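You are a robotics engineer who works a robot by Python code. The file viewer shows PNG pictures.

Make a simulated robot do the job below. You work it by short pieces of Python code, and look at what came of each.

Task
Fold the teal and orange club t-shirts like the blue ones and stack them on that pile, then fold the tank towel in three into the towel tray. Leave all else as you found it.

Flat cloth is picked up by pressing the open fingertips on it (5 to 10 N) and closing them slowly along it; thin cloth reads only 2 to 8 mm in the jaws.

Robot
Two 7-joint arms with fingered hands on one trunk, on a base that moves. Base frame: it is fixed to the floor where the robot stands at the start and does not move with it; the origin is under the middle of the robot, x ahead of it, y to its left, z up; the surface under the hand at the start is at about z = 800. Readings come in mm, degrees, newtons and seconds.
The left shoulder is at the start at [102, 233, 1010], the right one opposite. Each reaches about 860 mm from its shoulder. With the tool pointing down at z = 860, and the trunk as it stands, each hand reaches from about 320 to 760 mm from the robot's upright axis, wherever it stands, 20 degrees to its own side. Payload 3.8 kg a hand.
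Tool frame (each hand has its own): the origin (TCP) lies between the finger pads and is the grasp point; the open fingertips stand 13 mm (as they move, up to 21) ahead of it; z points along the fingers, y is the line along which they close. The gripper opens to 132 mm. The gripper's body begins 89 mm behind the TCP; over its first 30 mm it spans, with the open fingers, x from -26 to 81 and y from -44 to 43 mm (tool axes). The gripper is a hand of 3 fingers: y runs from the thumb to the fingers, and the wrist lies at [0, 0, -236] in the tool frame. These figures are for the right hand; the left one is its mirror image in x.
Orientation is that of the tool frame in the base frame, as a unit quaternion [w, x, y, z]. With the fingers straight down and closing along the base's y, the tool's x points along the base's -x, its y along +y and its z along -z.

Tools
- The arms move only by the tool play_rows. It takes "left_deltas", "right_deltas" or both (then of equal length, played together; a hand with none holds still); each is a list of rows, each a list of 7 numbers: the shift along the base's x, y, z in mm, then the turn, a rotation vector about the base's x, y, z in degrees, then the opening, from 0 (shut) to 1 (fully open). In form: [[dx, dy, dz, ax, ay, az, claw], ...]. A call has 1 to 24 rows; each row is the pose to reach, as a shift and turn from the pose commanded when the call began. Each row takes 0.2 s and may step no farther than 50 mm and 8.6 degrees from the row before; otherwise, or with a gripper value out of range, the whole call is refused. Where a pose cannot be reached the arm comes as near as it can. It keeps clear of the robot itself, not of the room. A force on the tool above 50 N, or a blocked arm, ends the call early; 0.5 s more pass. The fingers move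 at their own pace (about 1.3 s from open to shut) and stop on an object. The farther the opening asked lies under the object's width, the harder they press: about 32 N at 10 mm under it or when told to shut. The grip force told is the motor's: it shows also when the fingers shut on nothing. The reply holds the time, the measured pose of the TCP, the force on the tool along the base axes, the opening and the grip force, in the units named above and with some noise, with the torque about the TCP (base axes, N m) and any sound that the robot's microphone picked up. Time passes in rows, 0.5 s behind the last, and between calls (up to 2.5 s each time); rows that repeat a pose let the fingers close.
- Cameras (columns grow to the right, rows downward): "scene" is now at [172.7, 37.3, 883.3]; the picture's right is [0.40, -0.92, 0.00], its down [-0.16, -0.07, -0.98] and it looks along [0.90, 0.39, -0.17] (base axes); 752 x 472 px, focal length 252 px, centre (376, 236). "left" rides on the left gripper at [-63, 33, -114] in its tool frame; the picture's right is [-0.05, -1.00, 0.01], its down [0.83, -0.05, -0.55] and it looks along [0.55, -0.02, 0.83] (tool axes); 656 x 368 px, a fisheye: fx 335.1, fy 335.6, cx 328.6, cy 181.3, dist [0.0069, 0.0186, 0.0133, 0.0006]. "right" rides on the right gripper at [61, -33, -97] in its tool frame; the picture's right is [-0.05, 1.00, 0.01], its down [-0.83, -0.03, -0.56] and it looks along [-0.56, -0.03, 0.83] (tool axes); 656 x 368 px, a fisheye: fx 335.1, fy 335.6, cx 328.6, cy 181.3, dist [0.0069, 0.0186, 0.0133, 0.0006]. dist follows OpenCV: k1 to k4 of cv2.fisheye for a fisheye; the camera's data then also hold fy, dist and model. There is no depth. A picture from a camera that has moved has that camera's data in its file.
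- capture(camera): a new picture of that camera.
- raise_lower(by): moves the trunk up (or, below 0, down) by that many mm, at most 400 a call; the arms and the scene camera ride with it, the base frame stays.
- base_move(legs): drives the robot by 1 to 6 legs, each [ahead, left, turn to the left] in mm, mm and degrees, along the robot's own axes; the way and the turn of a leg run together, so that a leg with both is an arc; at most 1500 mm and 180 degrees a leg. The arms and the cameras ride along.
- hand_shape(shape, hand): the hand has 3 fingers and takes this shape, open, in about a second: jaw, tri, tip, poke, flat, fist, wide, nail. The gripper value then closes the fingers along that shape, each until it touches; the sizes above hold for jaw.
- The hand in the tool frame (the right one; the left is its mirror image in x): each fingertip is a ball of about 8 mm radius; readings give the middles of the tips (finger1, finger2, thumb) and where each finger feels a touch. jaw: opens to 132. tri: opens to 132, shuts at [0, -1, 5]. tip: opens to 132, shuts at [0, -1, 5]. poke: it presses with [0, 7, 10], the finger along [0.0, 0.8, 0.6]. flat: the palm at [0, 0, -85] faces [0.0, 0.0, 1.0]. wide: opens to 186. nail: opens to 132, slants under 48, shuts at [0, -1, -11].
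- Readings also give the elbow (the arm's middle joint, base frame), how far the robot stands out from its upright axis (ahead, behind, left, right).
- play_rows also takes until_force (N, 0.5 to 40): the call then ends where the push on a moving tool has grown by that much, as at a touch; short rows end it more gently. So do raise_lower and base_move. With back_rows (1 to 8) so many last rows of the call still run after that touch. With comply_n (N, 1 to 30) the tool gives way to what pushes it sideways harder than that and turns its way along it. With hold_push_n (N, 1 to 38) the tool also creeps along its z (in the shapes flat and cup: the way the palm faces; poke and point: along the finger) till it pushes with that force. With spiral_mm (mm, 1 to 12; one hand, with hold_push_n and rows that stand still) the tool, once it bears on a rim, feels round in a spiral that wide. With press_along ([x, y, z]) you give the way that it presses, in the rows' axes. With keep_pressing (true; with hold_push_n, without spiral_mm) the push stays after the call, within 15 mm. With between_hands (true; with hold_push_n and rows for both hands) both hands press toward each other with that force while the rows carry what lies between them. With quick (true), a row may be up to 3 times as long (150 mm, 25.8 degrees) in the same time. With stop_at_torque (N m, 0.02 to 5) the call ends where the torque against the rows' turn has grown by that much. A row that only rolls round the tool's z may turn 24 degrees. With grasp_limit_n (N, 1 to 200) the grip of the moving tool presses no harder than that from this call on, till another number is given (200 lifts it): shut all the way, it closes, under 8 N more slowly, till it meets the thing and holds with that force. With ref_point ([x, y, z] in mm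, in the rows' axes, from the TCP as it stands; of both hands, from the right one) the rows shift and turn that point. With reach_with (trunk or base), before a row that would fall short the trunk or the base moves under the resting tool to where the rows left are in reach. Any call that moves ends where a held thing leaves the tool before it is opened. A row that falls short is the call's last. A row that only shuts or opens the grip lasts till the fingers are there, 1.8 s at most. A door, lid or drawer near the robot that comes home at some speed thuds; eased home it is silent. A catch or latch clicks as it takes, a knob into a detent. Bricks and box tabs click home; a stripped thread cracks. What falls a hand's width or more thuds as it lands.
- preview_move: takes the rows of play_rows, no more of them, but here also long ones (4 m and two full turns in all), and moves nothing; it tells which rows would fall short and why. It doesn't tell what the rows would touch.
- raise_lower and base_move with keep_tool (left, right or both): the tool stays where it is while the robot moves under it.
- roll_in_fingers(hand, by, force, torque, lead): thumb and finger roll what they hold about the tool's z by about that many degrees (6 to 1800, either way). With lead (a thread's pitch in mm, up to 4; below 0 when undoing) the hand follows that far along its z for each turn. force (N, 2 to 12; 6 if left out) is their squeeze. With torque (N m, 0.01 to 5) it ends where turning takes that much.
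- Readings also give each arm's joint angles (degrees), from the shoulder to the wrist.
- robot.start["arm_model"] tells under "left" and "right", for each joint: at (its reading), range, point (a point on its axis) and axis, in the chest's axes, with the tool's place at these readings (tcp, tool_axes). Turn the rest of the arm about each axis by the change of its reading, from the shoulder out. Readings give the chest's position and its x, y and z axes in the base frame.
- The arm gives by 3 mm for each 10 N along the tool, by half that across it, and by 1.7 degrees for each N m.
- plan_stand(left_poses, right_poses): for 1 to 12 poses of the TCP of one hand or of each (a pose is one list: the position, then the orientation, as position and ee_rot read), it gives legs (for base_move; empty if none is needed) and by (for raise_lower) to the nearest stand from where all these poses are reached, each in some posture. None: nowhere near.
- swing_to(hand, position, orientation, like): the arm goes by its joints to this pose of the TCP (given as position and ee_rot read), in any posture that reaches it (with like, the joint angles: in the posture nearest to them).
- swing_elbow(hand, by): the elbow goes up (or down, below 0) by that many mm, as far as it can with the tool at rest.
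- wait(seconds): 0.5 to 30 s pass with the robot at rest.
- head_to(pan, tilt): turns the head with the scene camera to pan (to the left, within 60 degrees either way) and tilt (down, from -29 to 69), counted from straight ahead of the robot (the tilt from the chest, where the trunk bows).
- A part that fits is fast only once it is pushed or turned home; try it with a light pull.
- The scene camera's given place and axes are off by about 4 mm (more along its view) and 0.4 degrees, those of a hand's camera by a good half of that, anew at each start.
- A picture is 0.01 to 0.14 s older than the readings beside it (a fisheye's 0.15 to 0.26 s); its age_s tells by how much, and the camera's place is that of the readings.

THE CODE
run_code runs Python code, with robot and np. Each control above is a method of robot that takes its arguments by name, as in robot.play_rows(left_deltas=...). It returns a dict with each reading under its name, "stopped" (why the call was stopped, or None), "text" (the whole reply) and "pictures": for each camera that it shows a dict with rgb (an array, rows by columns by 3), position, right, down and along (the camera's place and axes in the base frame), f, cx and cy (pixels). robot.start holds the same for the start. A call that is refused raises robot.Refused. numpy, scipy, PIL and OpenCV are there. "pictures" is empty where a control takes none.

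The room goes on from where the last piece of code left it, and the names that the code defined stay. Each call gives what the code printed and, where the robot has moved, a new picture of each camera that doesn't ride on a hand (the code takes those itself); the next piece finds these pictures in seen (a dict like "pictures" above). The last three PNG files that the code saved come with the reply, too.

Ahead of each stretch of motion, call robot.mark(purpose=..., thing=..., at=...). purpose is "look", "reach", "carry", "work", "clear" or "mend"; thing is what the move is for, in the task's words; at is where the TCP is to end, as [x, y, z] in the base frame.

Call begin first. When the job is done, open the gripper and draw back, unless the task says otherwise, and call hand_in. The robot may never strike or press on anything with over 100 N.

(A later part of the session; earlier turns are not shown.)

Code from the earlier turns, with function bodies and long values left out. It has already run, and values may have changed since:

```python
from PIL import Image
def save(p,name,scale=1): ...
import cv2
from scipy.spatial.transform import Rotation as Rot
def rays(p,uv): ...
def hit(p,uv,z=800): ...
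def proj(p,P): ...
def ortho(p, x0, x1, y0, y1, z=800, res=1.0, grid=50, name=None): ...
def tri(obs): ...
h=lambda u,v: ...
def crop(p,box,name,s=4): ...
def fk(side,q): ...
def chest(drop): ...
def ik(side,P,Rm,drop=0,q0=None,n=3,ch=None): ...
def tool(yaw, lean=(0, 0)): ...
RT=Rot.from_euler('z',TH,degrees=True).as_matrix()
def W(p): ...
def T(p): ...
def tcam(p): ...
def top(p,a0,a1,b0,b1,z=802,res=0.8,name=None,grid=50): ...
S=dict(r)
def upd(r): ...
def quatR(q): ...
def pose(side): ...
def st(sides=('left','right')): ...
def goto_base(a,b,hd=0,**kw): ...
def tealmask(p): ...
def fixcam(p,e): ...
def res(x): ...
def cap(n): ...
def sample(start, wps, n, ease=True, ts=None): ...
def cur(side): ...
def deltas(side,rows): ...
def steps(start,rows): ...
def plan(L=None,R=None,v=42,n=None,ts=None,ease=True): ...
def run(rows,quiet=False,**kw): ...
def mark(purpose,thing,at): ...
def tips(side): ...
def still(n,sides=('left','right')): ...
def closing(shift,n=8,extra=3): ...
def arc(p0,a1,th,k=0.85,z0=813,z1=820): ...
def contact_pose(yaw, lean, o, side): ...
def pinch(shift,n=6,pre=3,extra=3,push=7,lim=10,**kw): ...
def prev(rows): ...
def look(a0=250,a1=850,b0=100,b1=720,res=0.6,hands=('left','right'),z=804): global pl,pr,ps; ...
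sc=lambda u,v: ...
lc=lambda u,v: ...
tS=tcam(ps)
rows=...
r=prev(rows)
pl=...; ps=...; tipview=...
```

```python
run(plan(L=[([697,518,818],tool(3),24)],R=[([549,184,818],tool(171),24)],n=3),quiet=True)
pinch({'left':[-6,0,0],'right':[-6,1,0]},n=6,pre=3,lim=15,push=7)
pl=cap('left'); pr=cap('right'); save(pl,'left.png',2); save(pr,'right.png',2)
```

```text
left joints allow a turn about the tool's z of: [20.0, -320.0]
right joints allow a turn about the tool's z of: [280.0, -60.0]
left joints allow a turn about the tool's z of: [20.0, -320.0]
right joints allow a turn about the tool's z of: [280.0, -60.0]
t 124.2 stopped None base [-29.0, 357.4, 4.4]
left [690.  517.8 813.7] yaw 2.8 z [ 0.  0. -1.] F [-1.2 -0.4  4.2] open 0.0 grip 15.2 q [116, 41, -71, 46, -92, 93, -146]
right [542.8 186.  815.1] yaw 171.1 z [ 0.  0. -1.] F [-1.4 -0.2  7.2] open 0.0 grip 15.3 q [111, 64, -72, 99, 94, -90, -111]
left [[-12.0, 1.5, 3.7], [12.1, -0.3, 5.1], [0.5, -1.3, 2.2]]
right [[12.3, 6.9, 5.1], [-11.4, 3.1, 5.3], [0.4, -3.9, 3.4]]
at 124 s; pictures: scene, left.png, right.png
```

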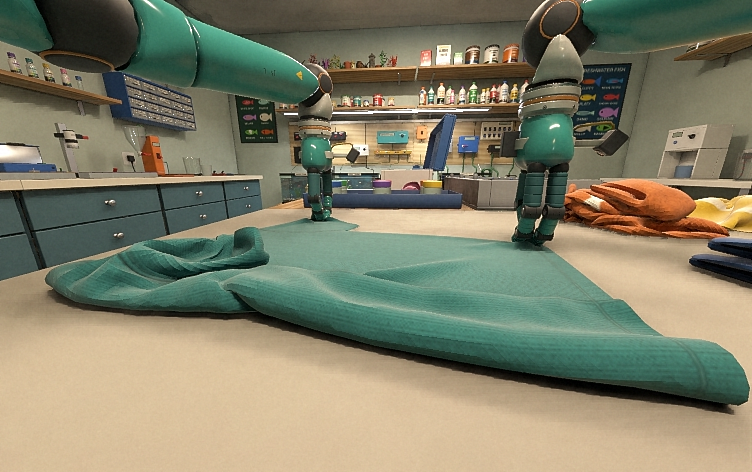

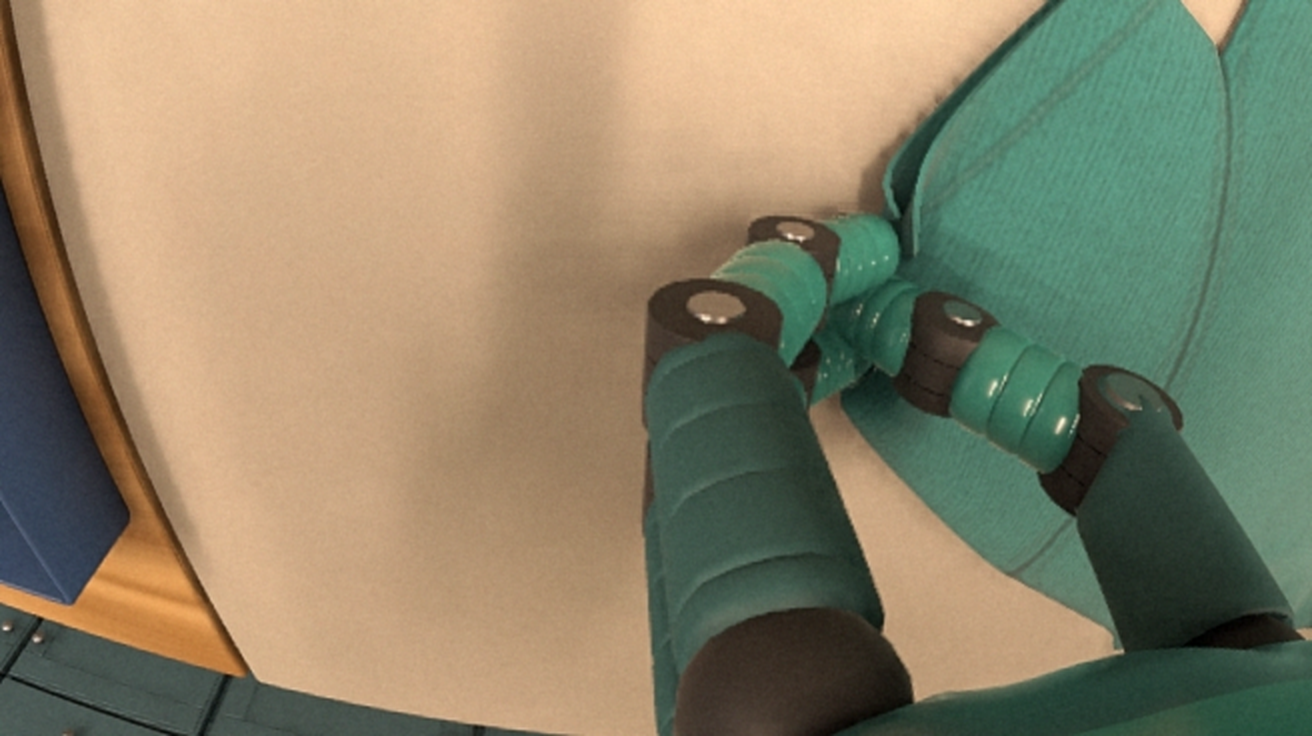

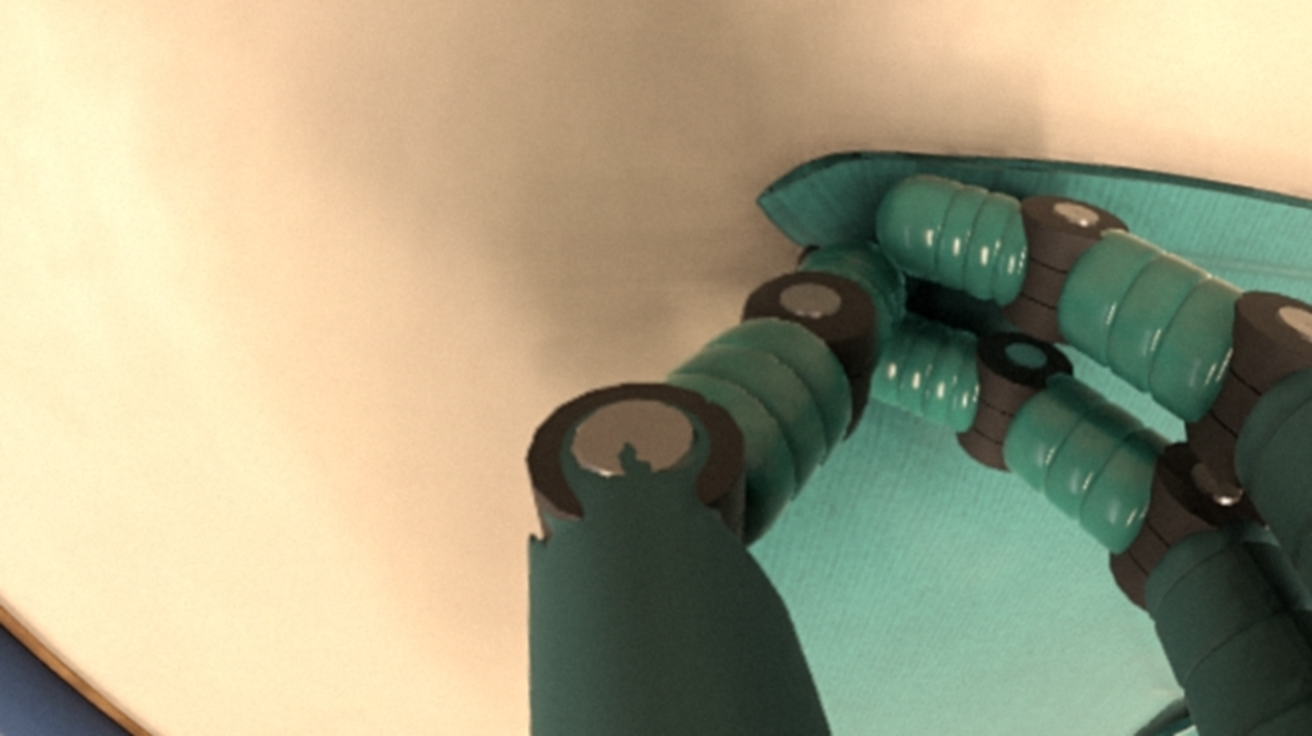

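```python
mark('mend','teal t-shirt: regrip far sleeve tip and hem corner',[690,518,835])
run(plan(L=[([690,518,826],tool(3),15),([688,518,836],tool(3),42)],R=[([543,186,826],tool(171),15),([541,186,836],tool(171),42)],n=4))
def both_tips():
    global pl,pr
    pl=cap('left'); pr=cap('right')
    Image.fromarray(np.hstack([tipview('left',pl,None)[:700,:700],tipview('right',pr,None)[:700,:700]])).save('a.png')
both_tips(); save(pl,'left.png',2); save(pr,'right.png',2)
```

```text
left joints allow a turn about the tool's z of: [20.0, -320.0]
right joints allow a turn about the tool's z of: [280.0, -60.0]
t 125.7 stopped None base [-29.0, 357.4, 4.4]
left [688.8 518.4 833.6] yaw 3.0 z [ 0.  0. -1.] F [-0.6  0.5 -0.6] open 41.0 grip 0.0 q [118, 41, -71, 46, -91, 95, -146]
right [540.7 185.4 832.4] yaw 170.7 z [-0.  0. -1.] F [-0.3 -0.7  0.5] open 40.2 grip 0.0 q [113, 65, -70, 99, 95, -92, -110]
at 126 s; pictures: scene, a.png, left.png, right.png
```

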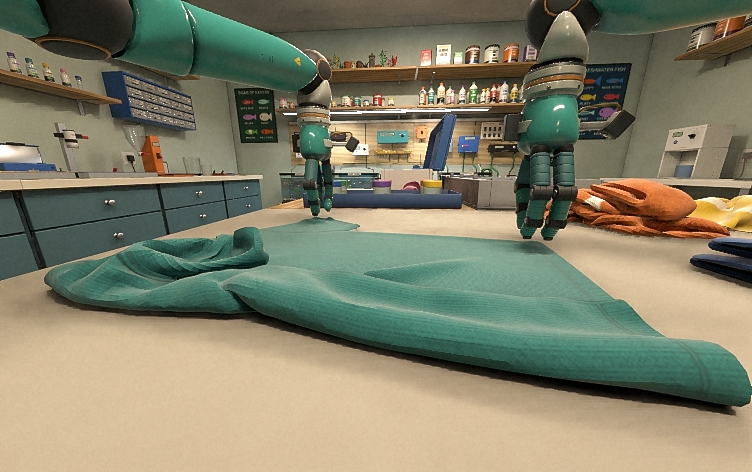

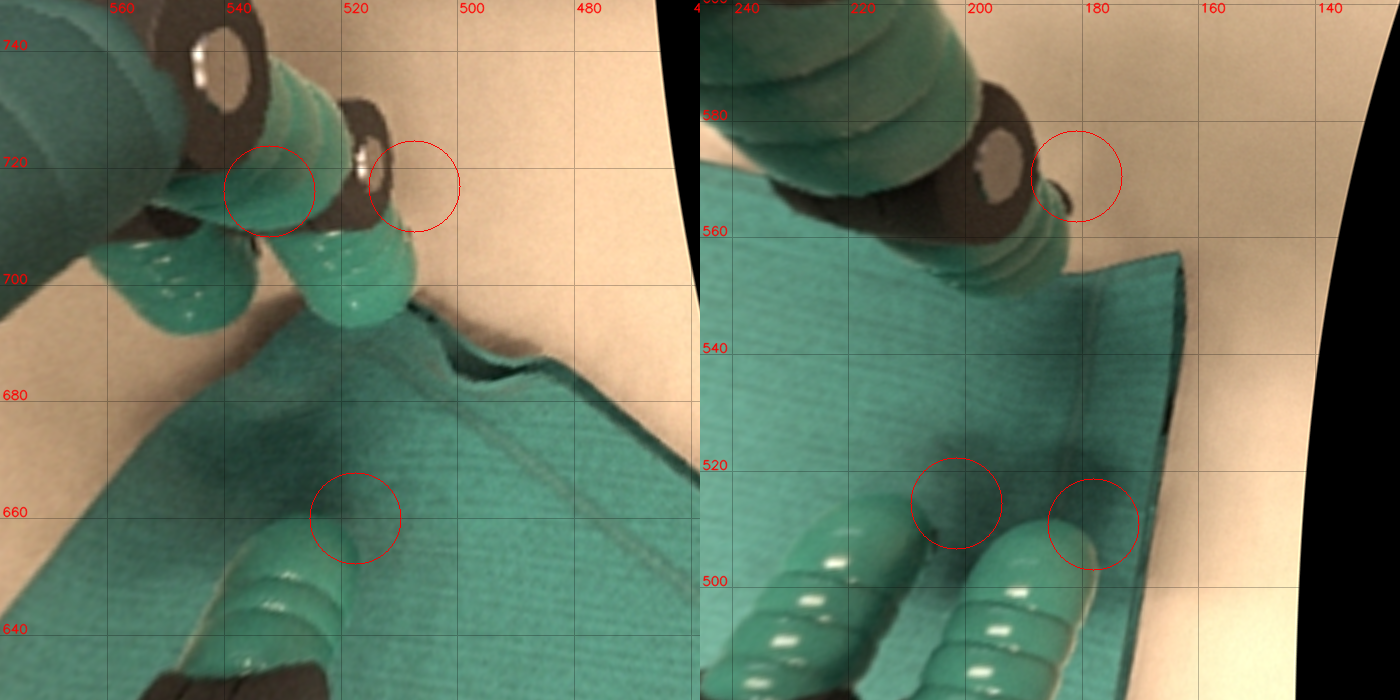

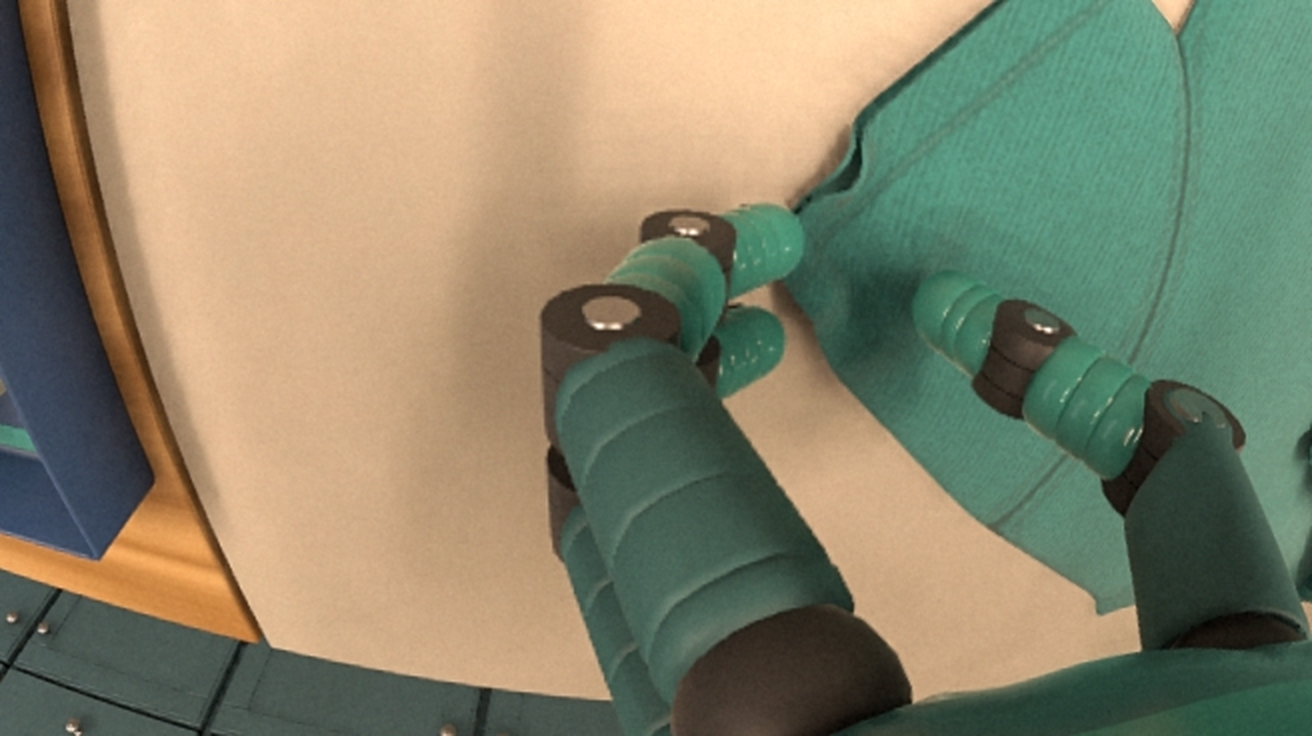

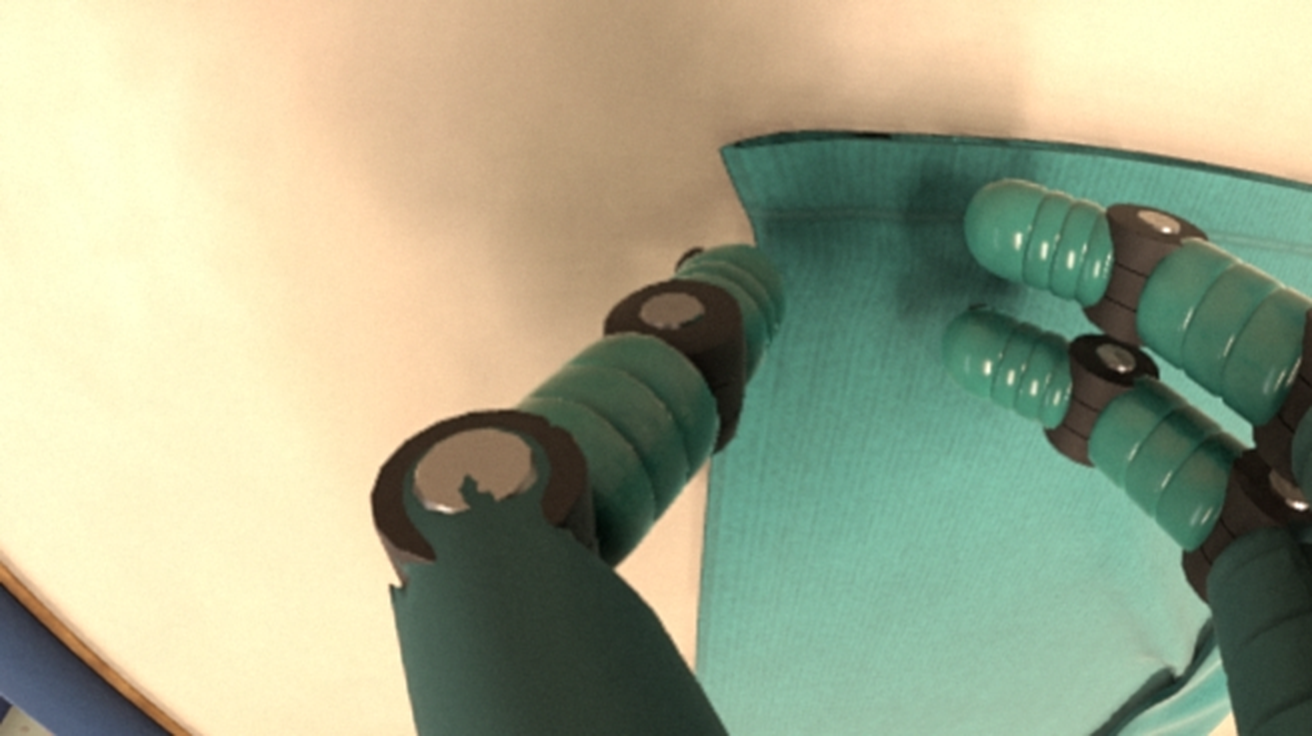

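```python
run(plan(L=[([674,517,818],tool(3),33)],R=[([528,187,818],tool(171),33)],n=3),quiet=True)
pinch({'left':[-10,0,0],'right':[-10,1.5,0]},n=8,pre=3,lim=15,push=8)
pl=cap('left'); pr=cap('right'); save(pl,'left.png',2); save(pr,'right.png',2)
```

```text
left joints allow a turn about the tool's z of: [30.0, -310.0]
right joints allow a turn about the tool's z of: [280.0, -60.0]
left joints allow a turn about the tool's z of: [30.0, -310.0]
right joints allow a turn about the tool's z of: [280.0, -60.0]
t 130.0 stopped None base [-29.0, 357.4, 4.4]
left [665.3 516.5 811.2] yaw 3.0 z [ 0.   -0.01 -1.  ] F [ 2.  -0.2  9.1] open 9.0 grip 14.7 q [114, 46, -70, 58, -91, 93, -139]
right [518.5 189.  812.3] yaw 171.2 z [ 0.  0. -1.] F [ 1.4 -0.9  7.3] open 10.2 grip 15.1 q [110, 66, -70, 105, 93, -90, -107]
left [[-12.2, 8.3, 2.9], [11.3, 8.8, 2.8], [0.0, -6.3, 0.0]]
right [[12.4, 7.1, 1.9], [-11.2, 7.1, 1.9], [0.5, -8.3, 0.6]]
at 130 s; pictures: scene, left.png, right.png
```

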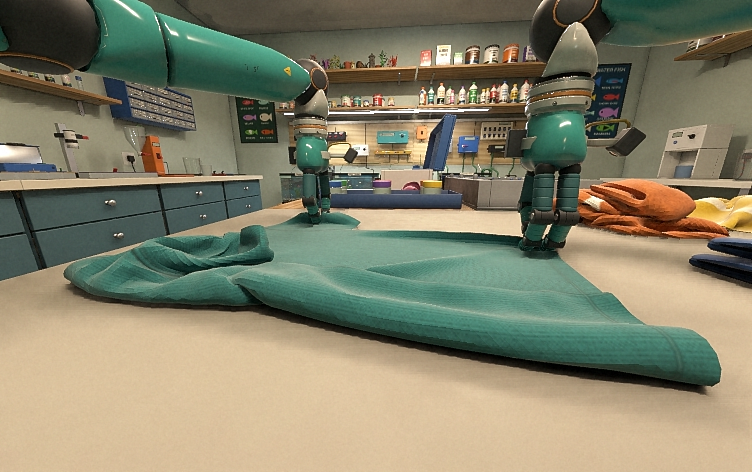

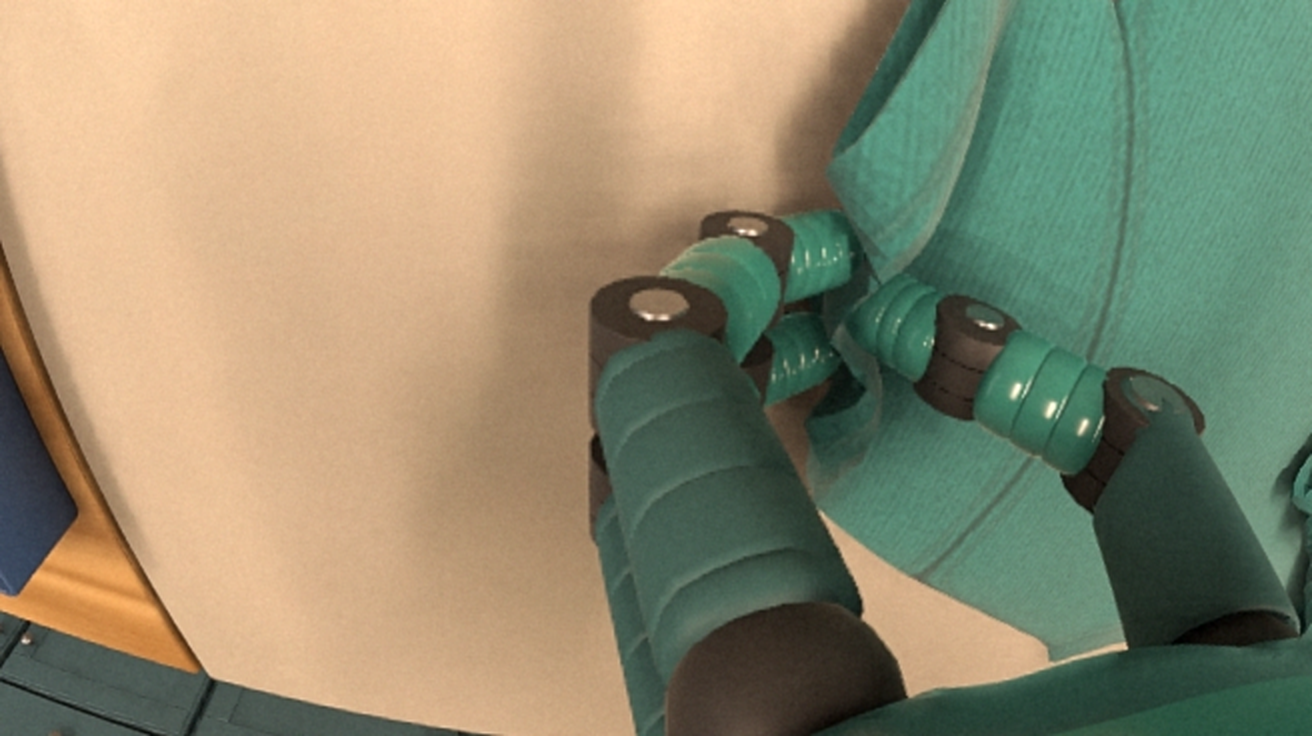

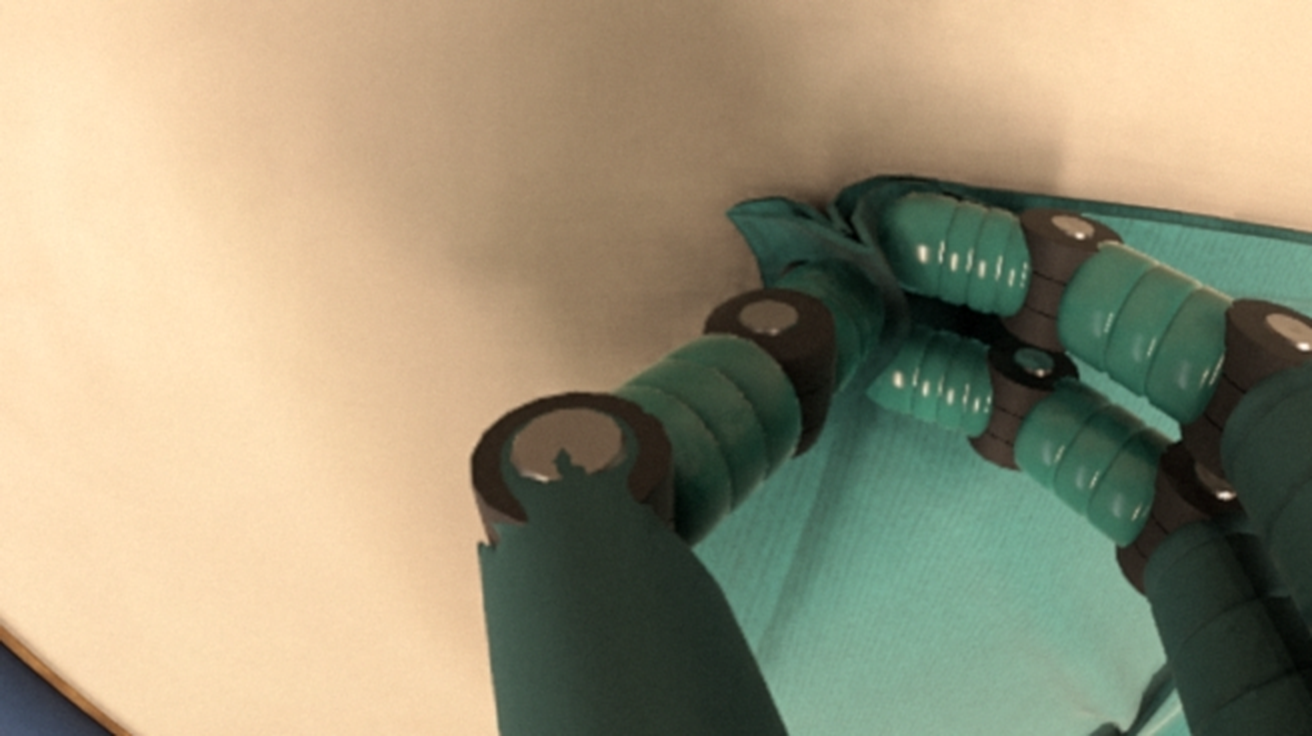

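```python
print('neckF',hit(tcam(pl),[h(1050,660),h(922,578)],803).round(1))
print('hem edge',hit(tcam(pr),[h(1000,190),h(1300,230)],803).round(1))
ps=cap('scene'); top(ps,250,650,130,720,name='a.png',res=0.6)
```

```text
neckF [[523.  664.5 803. ]
 [609.  608.5 803. ]]
hem edge [[489.4 172.8 803. ]
 [411.1 188.6 803. ]]
at 133 s; pictures: a.png
```

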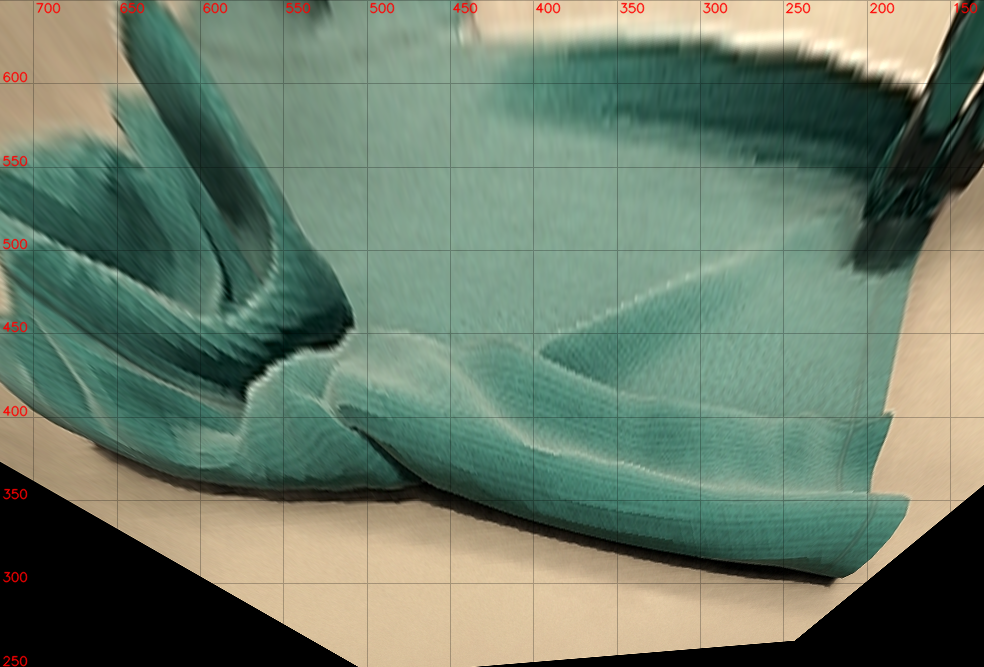

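```python
mark('work','teal t-shirt: fold the far side in',[430,554,850])
rows=plan(L=[([652,519,865],tool(0,(4,0)),0),([605,526,910],tool(-4,(10,0)),0),([543,536,926],tool(-8,(15,0)),0)],R=[([513,190,835],tool(171,(3,0)),0),([497,192,852],tool(171,(8,0)),0),([476,196,859],tool(171,(12,0)),0)],ts=[1,2,3],v=28); r=prev(rows)
if 'every row is in reach' in r['text']:
    r=run(rows)
    if not r['stopped']:
        r=upd(robot.raise_lower(by=155,keep_tool='both')); st()
        upd(robot.head_to(pan=5,tilt=45)); look(a0=250,a1=760)
```

```text
preview 10 rows: every row is in reach
left joints allow a turn about the tool's z of: [50.0, -290.0]
right joints allow a turn about the tool's z of: [260.0, -80.0]
t 135.4 stopped None base [-29.0, 357.4, 4.4]
left [542.3 536.8 920.4] yaw -8.3 z [ 0.25  0.   -0.97] F [-1.  -0.  -0.6] open 5.4 grip 15.2 q [117, 72, -62, 110, -90, 95, -122]
right [475.9 195.  855.8] yaw 170.9 z [ 0.2  -0.   -0.98] F [-0.8 -0.9  0.6] open 2.6 grip 14.9 q [113, 72, -67, 124, 88, -90, -93]
t 138.4 stopped None base [-29.0, 357.4, 4.4]
left [542.3 536.4 918.7] yaw -8.2 z [ 0.25  0.   -0.97] F [-0.7 -0.3 -0.8] open 5.4 grip 14.9 q [87, 56, -80, 96, -102, 72, -127]
right [475.9 195.7 853.6] yaw 170.9 z [ 0.2  -0.   -0.98] F [-1.  -0.7  0.9] open 2.6 grip 14.9 q [83, 55, -86, 106, 72, -69, -98]
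at 140 s; pictures: scene, left.png, right.png, a.png
```

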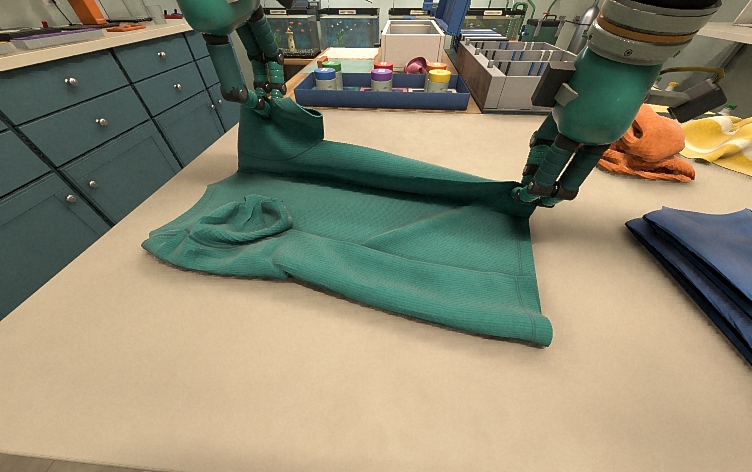

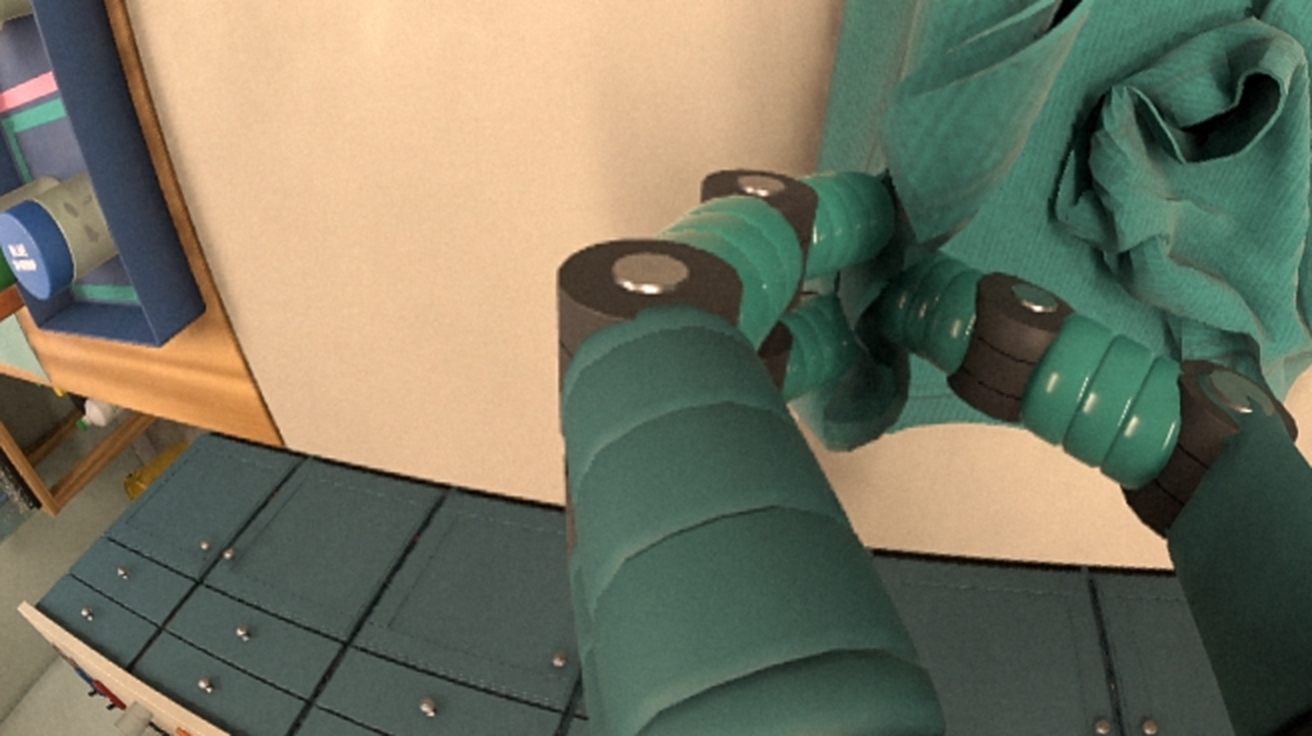

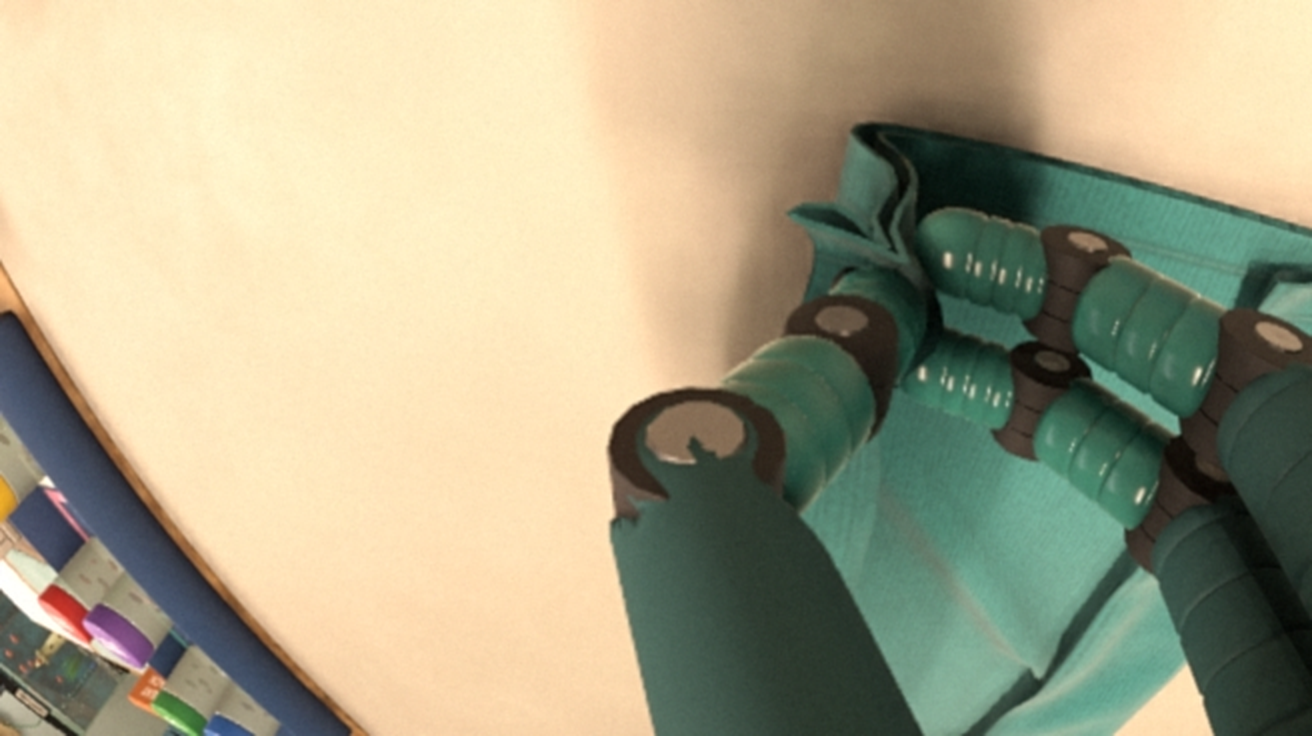

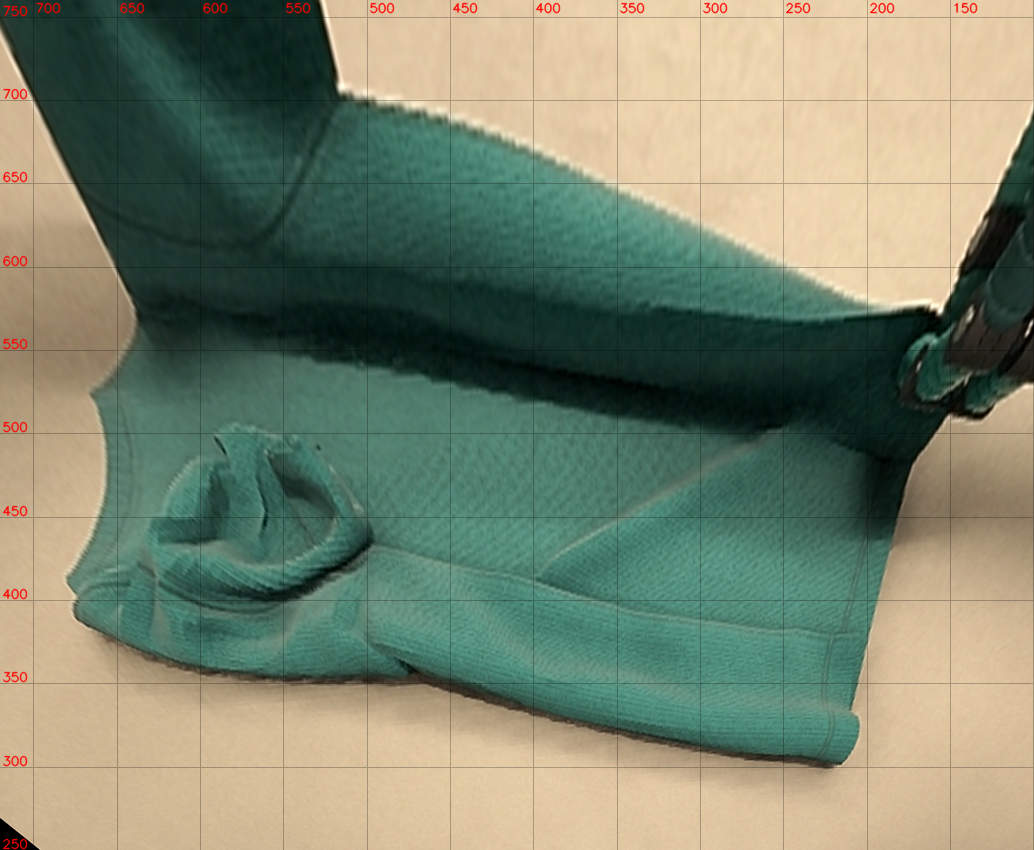

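```python
rows=plan(L=[([500,543,910],tool(-12,(28,0)),0),([460,549,884],tool(-16,(40,0)),0),([436,553,856],tool(-18,(48,0)),0)],R=[([458,198,853],tool(171,(22,0)),0),([441,201,844],tool(171,(32,0)),0),([429,203,830],tool(171,(38,0)),0)],ts=[1,2,3],v=22); r=prev(rows)
if 'every row is in reach' in r['text']:
    run(rows); look(a0=250,a1=700)
```

```text
preview 9 rows: left hand would fall short: row 8, 9 (row 8: joint 5 at its end (1 is at the shoulder); short by 6.0 mm and 1.0 degrees; another posture of the arm reaches the last pose; with reach_with the robot looks for a place from which the rows are in reach)
at 140 s; pictures: scene
```

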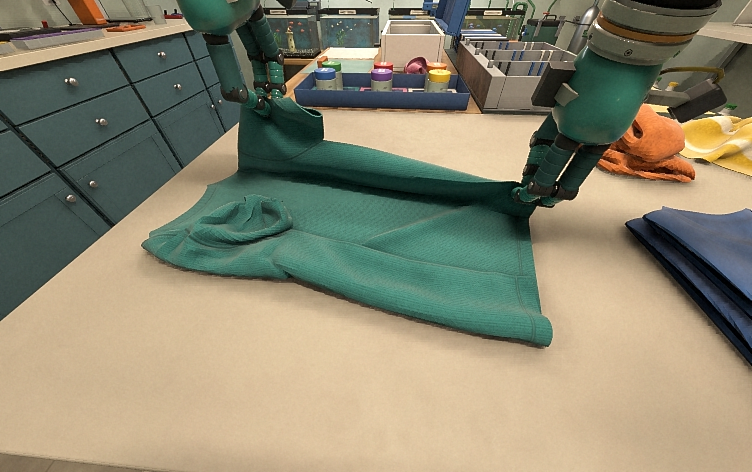

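```python
rows=plan(L=[([500,543,910],tool(-12,(24,0)),0),([460,549,884],tool(-16,(33,0)),0),([436,553,856],tool(-18,(40,0)),0)],R=[([458,198,853],tool(171,(22,0)),0),([441,201,844],tool(171,(32,0)),0),([429,203,830],tool(171,(38,0)),0)],ts=[1,2,3],v=22); r=prev(rows)
if 'every row is in reach' in r['text']:
    run(rows); look(a0=250,a1=700)
```

```text
preview 9 rows: every row is in reach
left joints allow a turn about the tool's z of: [120.0, -310.0]
right joints allow a turn about the tool's z of: [290.0, -160.0]
t 142.0 stopped None base [-29.0, 357.4, 4.4]
left [435.9 552.5 857.2] yaw -22.8 z [ 0.64 -0.   -0.77] F [-0.5 -0.1  0.3] open 5.1 grip 15.1 q [70, 66, -89, 134, -158, 74, -97]
right [428.2 203.3 830. ] yaw 168.6 z [ 0.62 -0.   -0.79] F [-2.1 -0.7  0.8] open 2.4 grip 15.6 q [72, 55, -93, 129, 22, -78, -66]
at 142 s; pictures: scene, left.png, right.png, a.png
```

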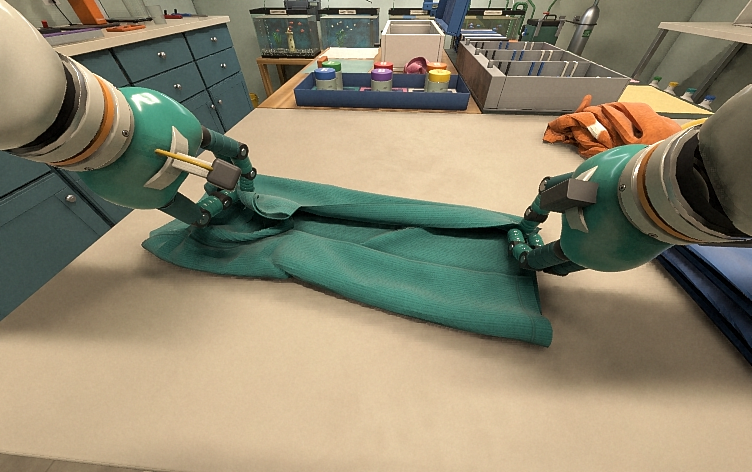

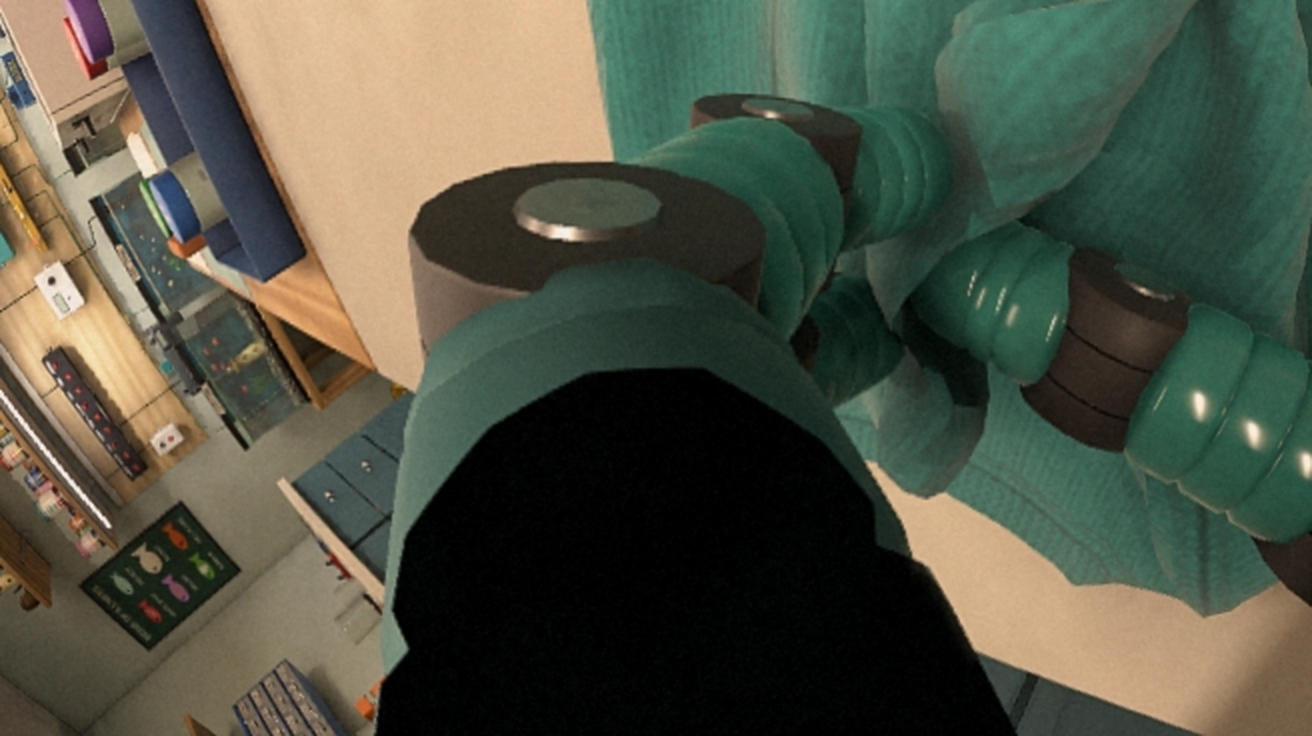

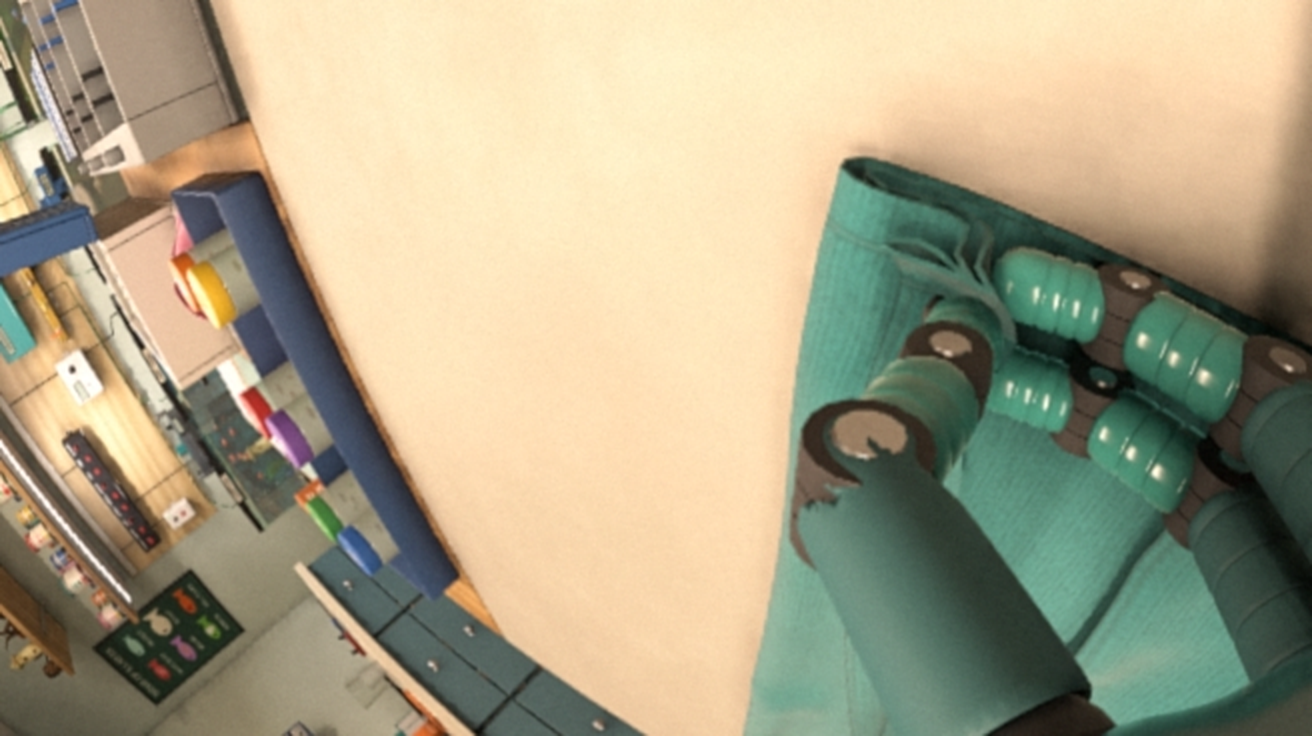

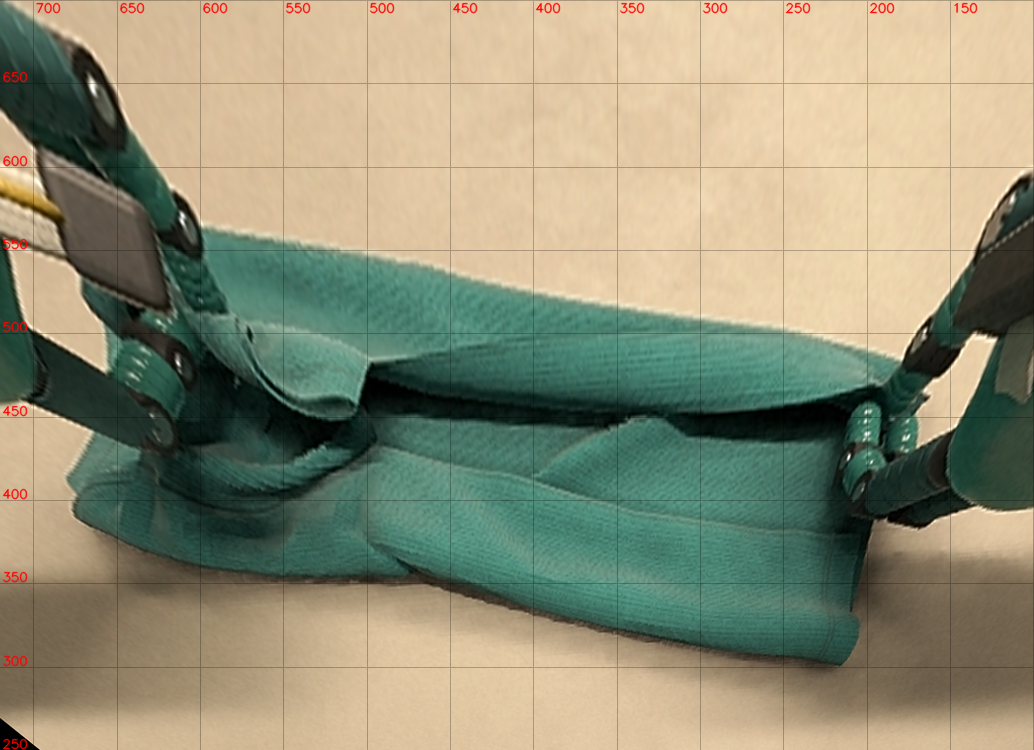

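```python
mark('clear','teal t-shirt: let go of the far flap',[395,560,915])
Lw=[([432,554,848],tool(-18,(36,0)),10),([424,555,848],tool(-16,(26,0)),36),([392,560,850],tool(-12,(12,0)),38),([385,562,880],tool(-10,(5,0)),38),([395,562,925],tool(-9,(0,0)),38)]
Rw=[([426,203,828],tool(171,(28,0)),10),([415,205,827],tool(171,(14,0)),32),([384,210,827],tool(171,(4,0)),34),([380,210,860],tool(171,(0,0)),34),([390,205,920],tool(171,(0,0)),34)]
rows=plan(L=Lw,R=Rw,ts=[2,4.5,7.5,9.5,12],n=12,ease=False); r=prev(rows)
if 'every row is in reach' in r['text']:
    run(rows); look(a0=250,a1=700)
```

```text
preview 12 rows: every row is in reach
left joints allow a turn about the tool's z of: [50.0, -290.0]
right joints allow a turn about the tool's z of: [260.0, -70.0]
t 145.0 stopped None base [-29.0, 357.4, 4.4]
left [394.6 562.7 924.4] yaw -9.0 z [-0.  0. -1.] F [-0.4  0.  -0.6] open 36.5 grip 0.2 q [86, 69, -81, 118, -89, 78, -121]
right [390.7 204.8 920.4] yaw 171.1 z [ 0. -0. -1.] F [-0.3 -0.8  0.6] open 33.1 grip 0.0 q [89, 60, -82, 117, 90, -78, -95]
at 145 s; pictures: scene, left.png, right.png, a.png
```

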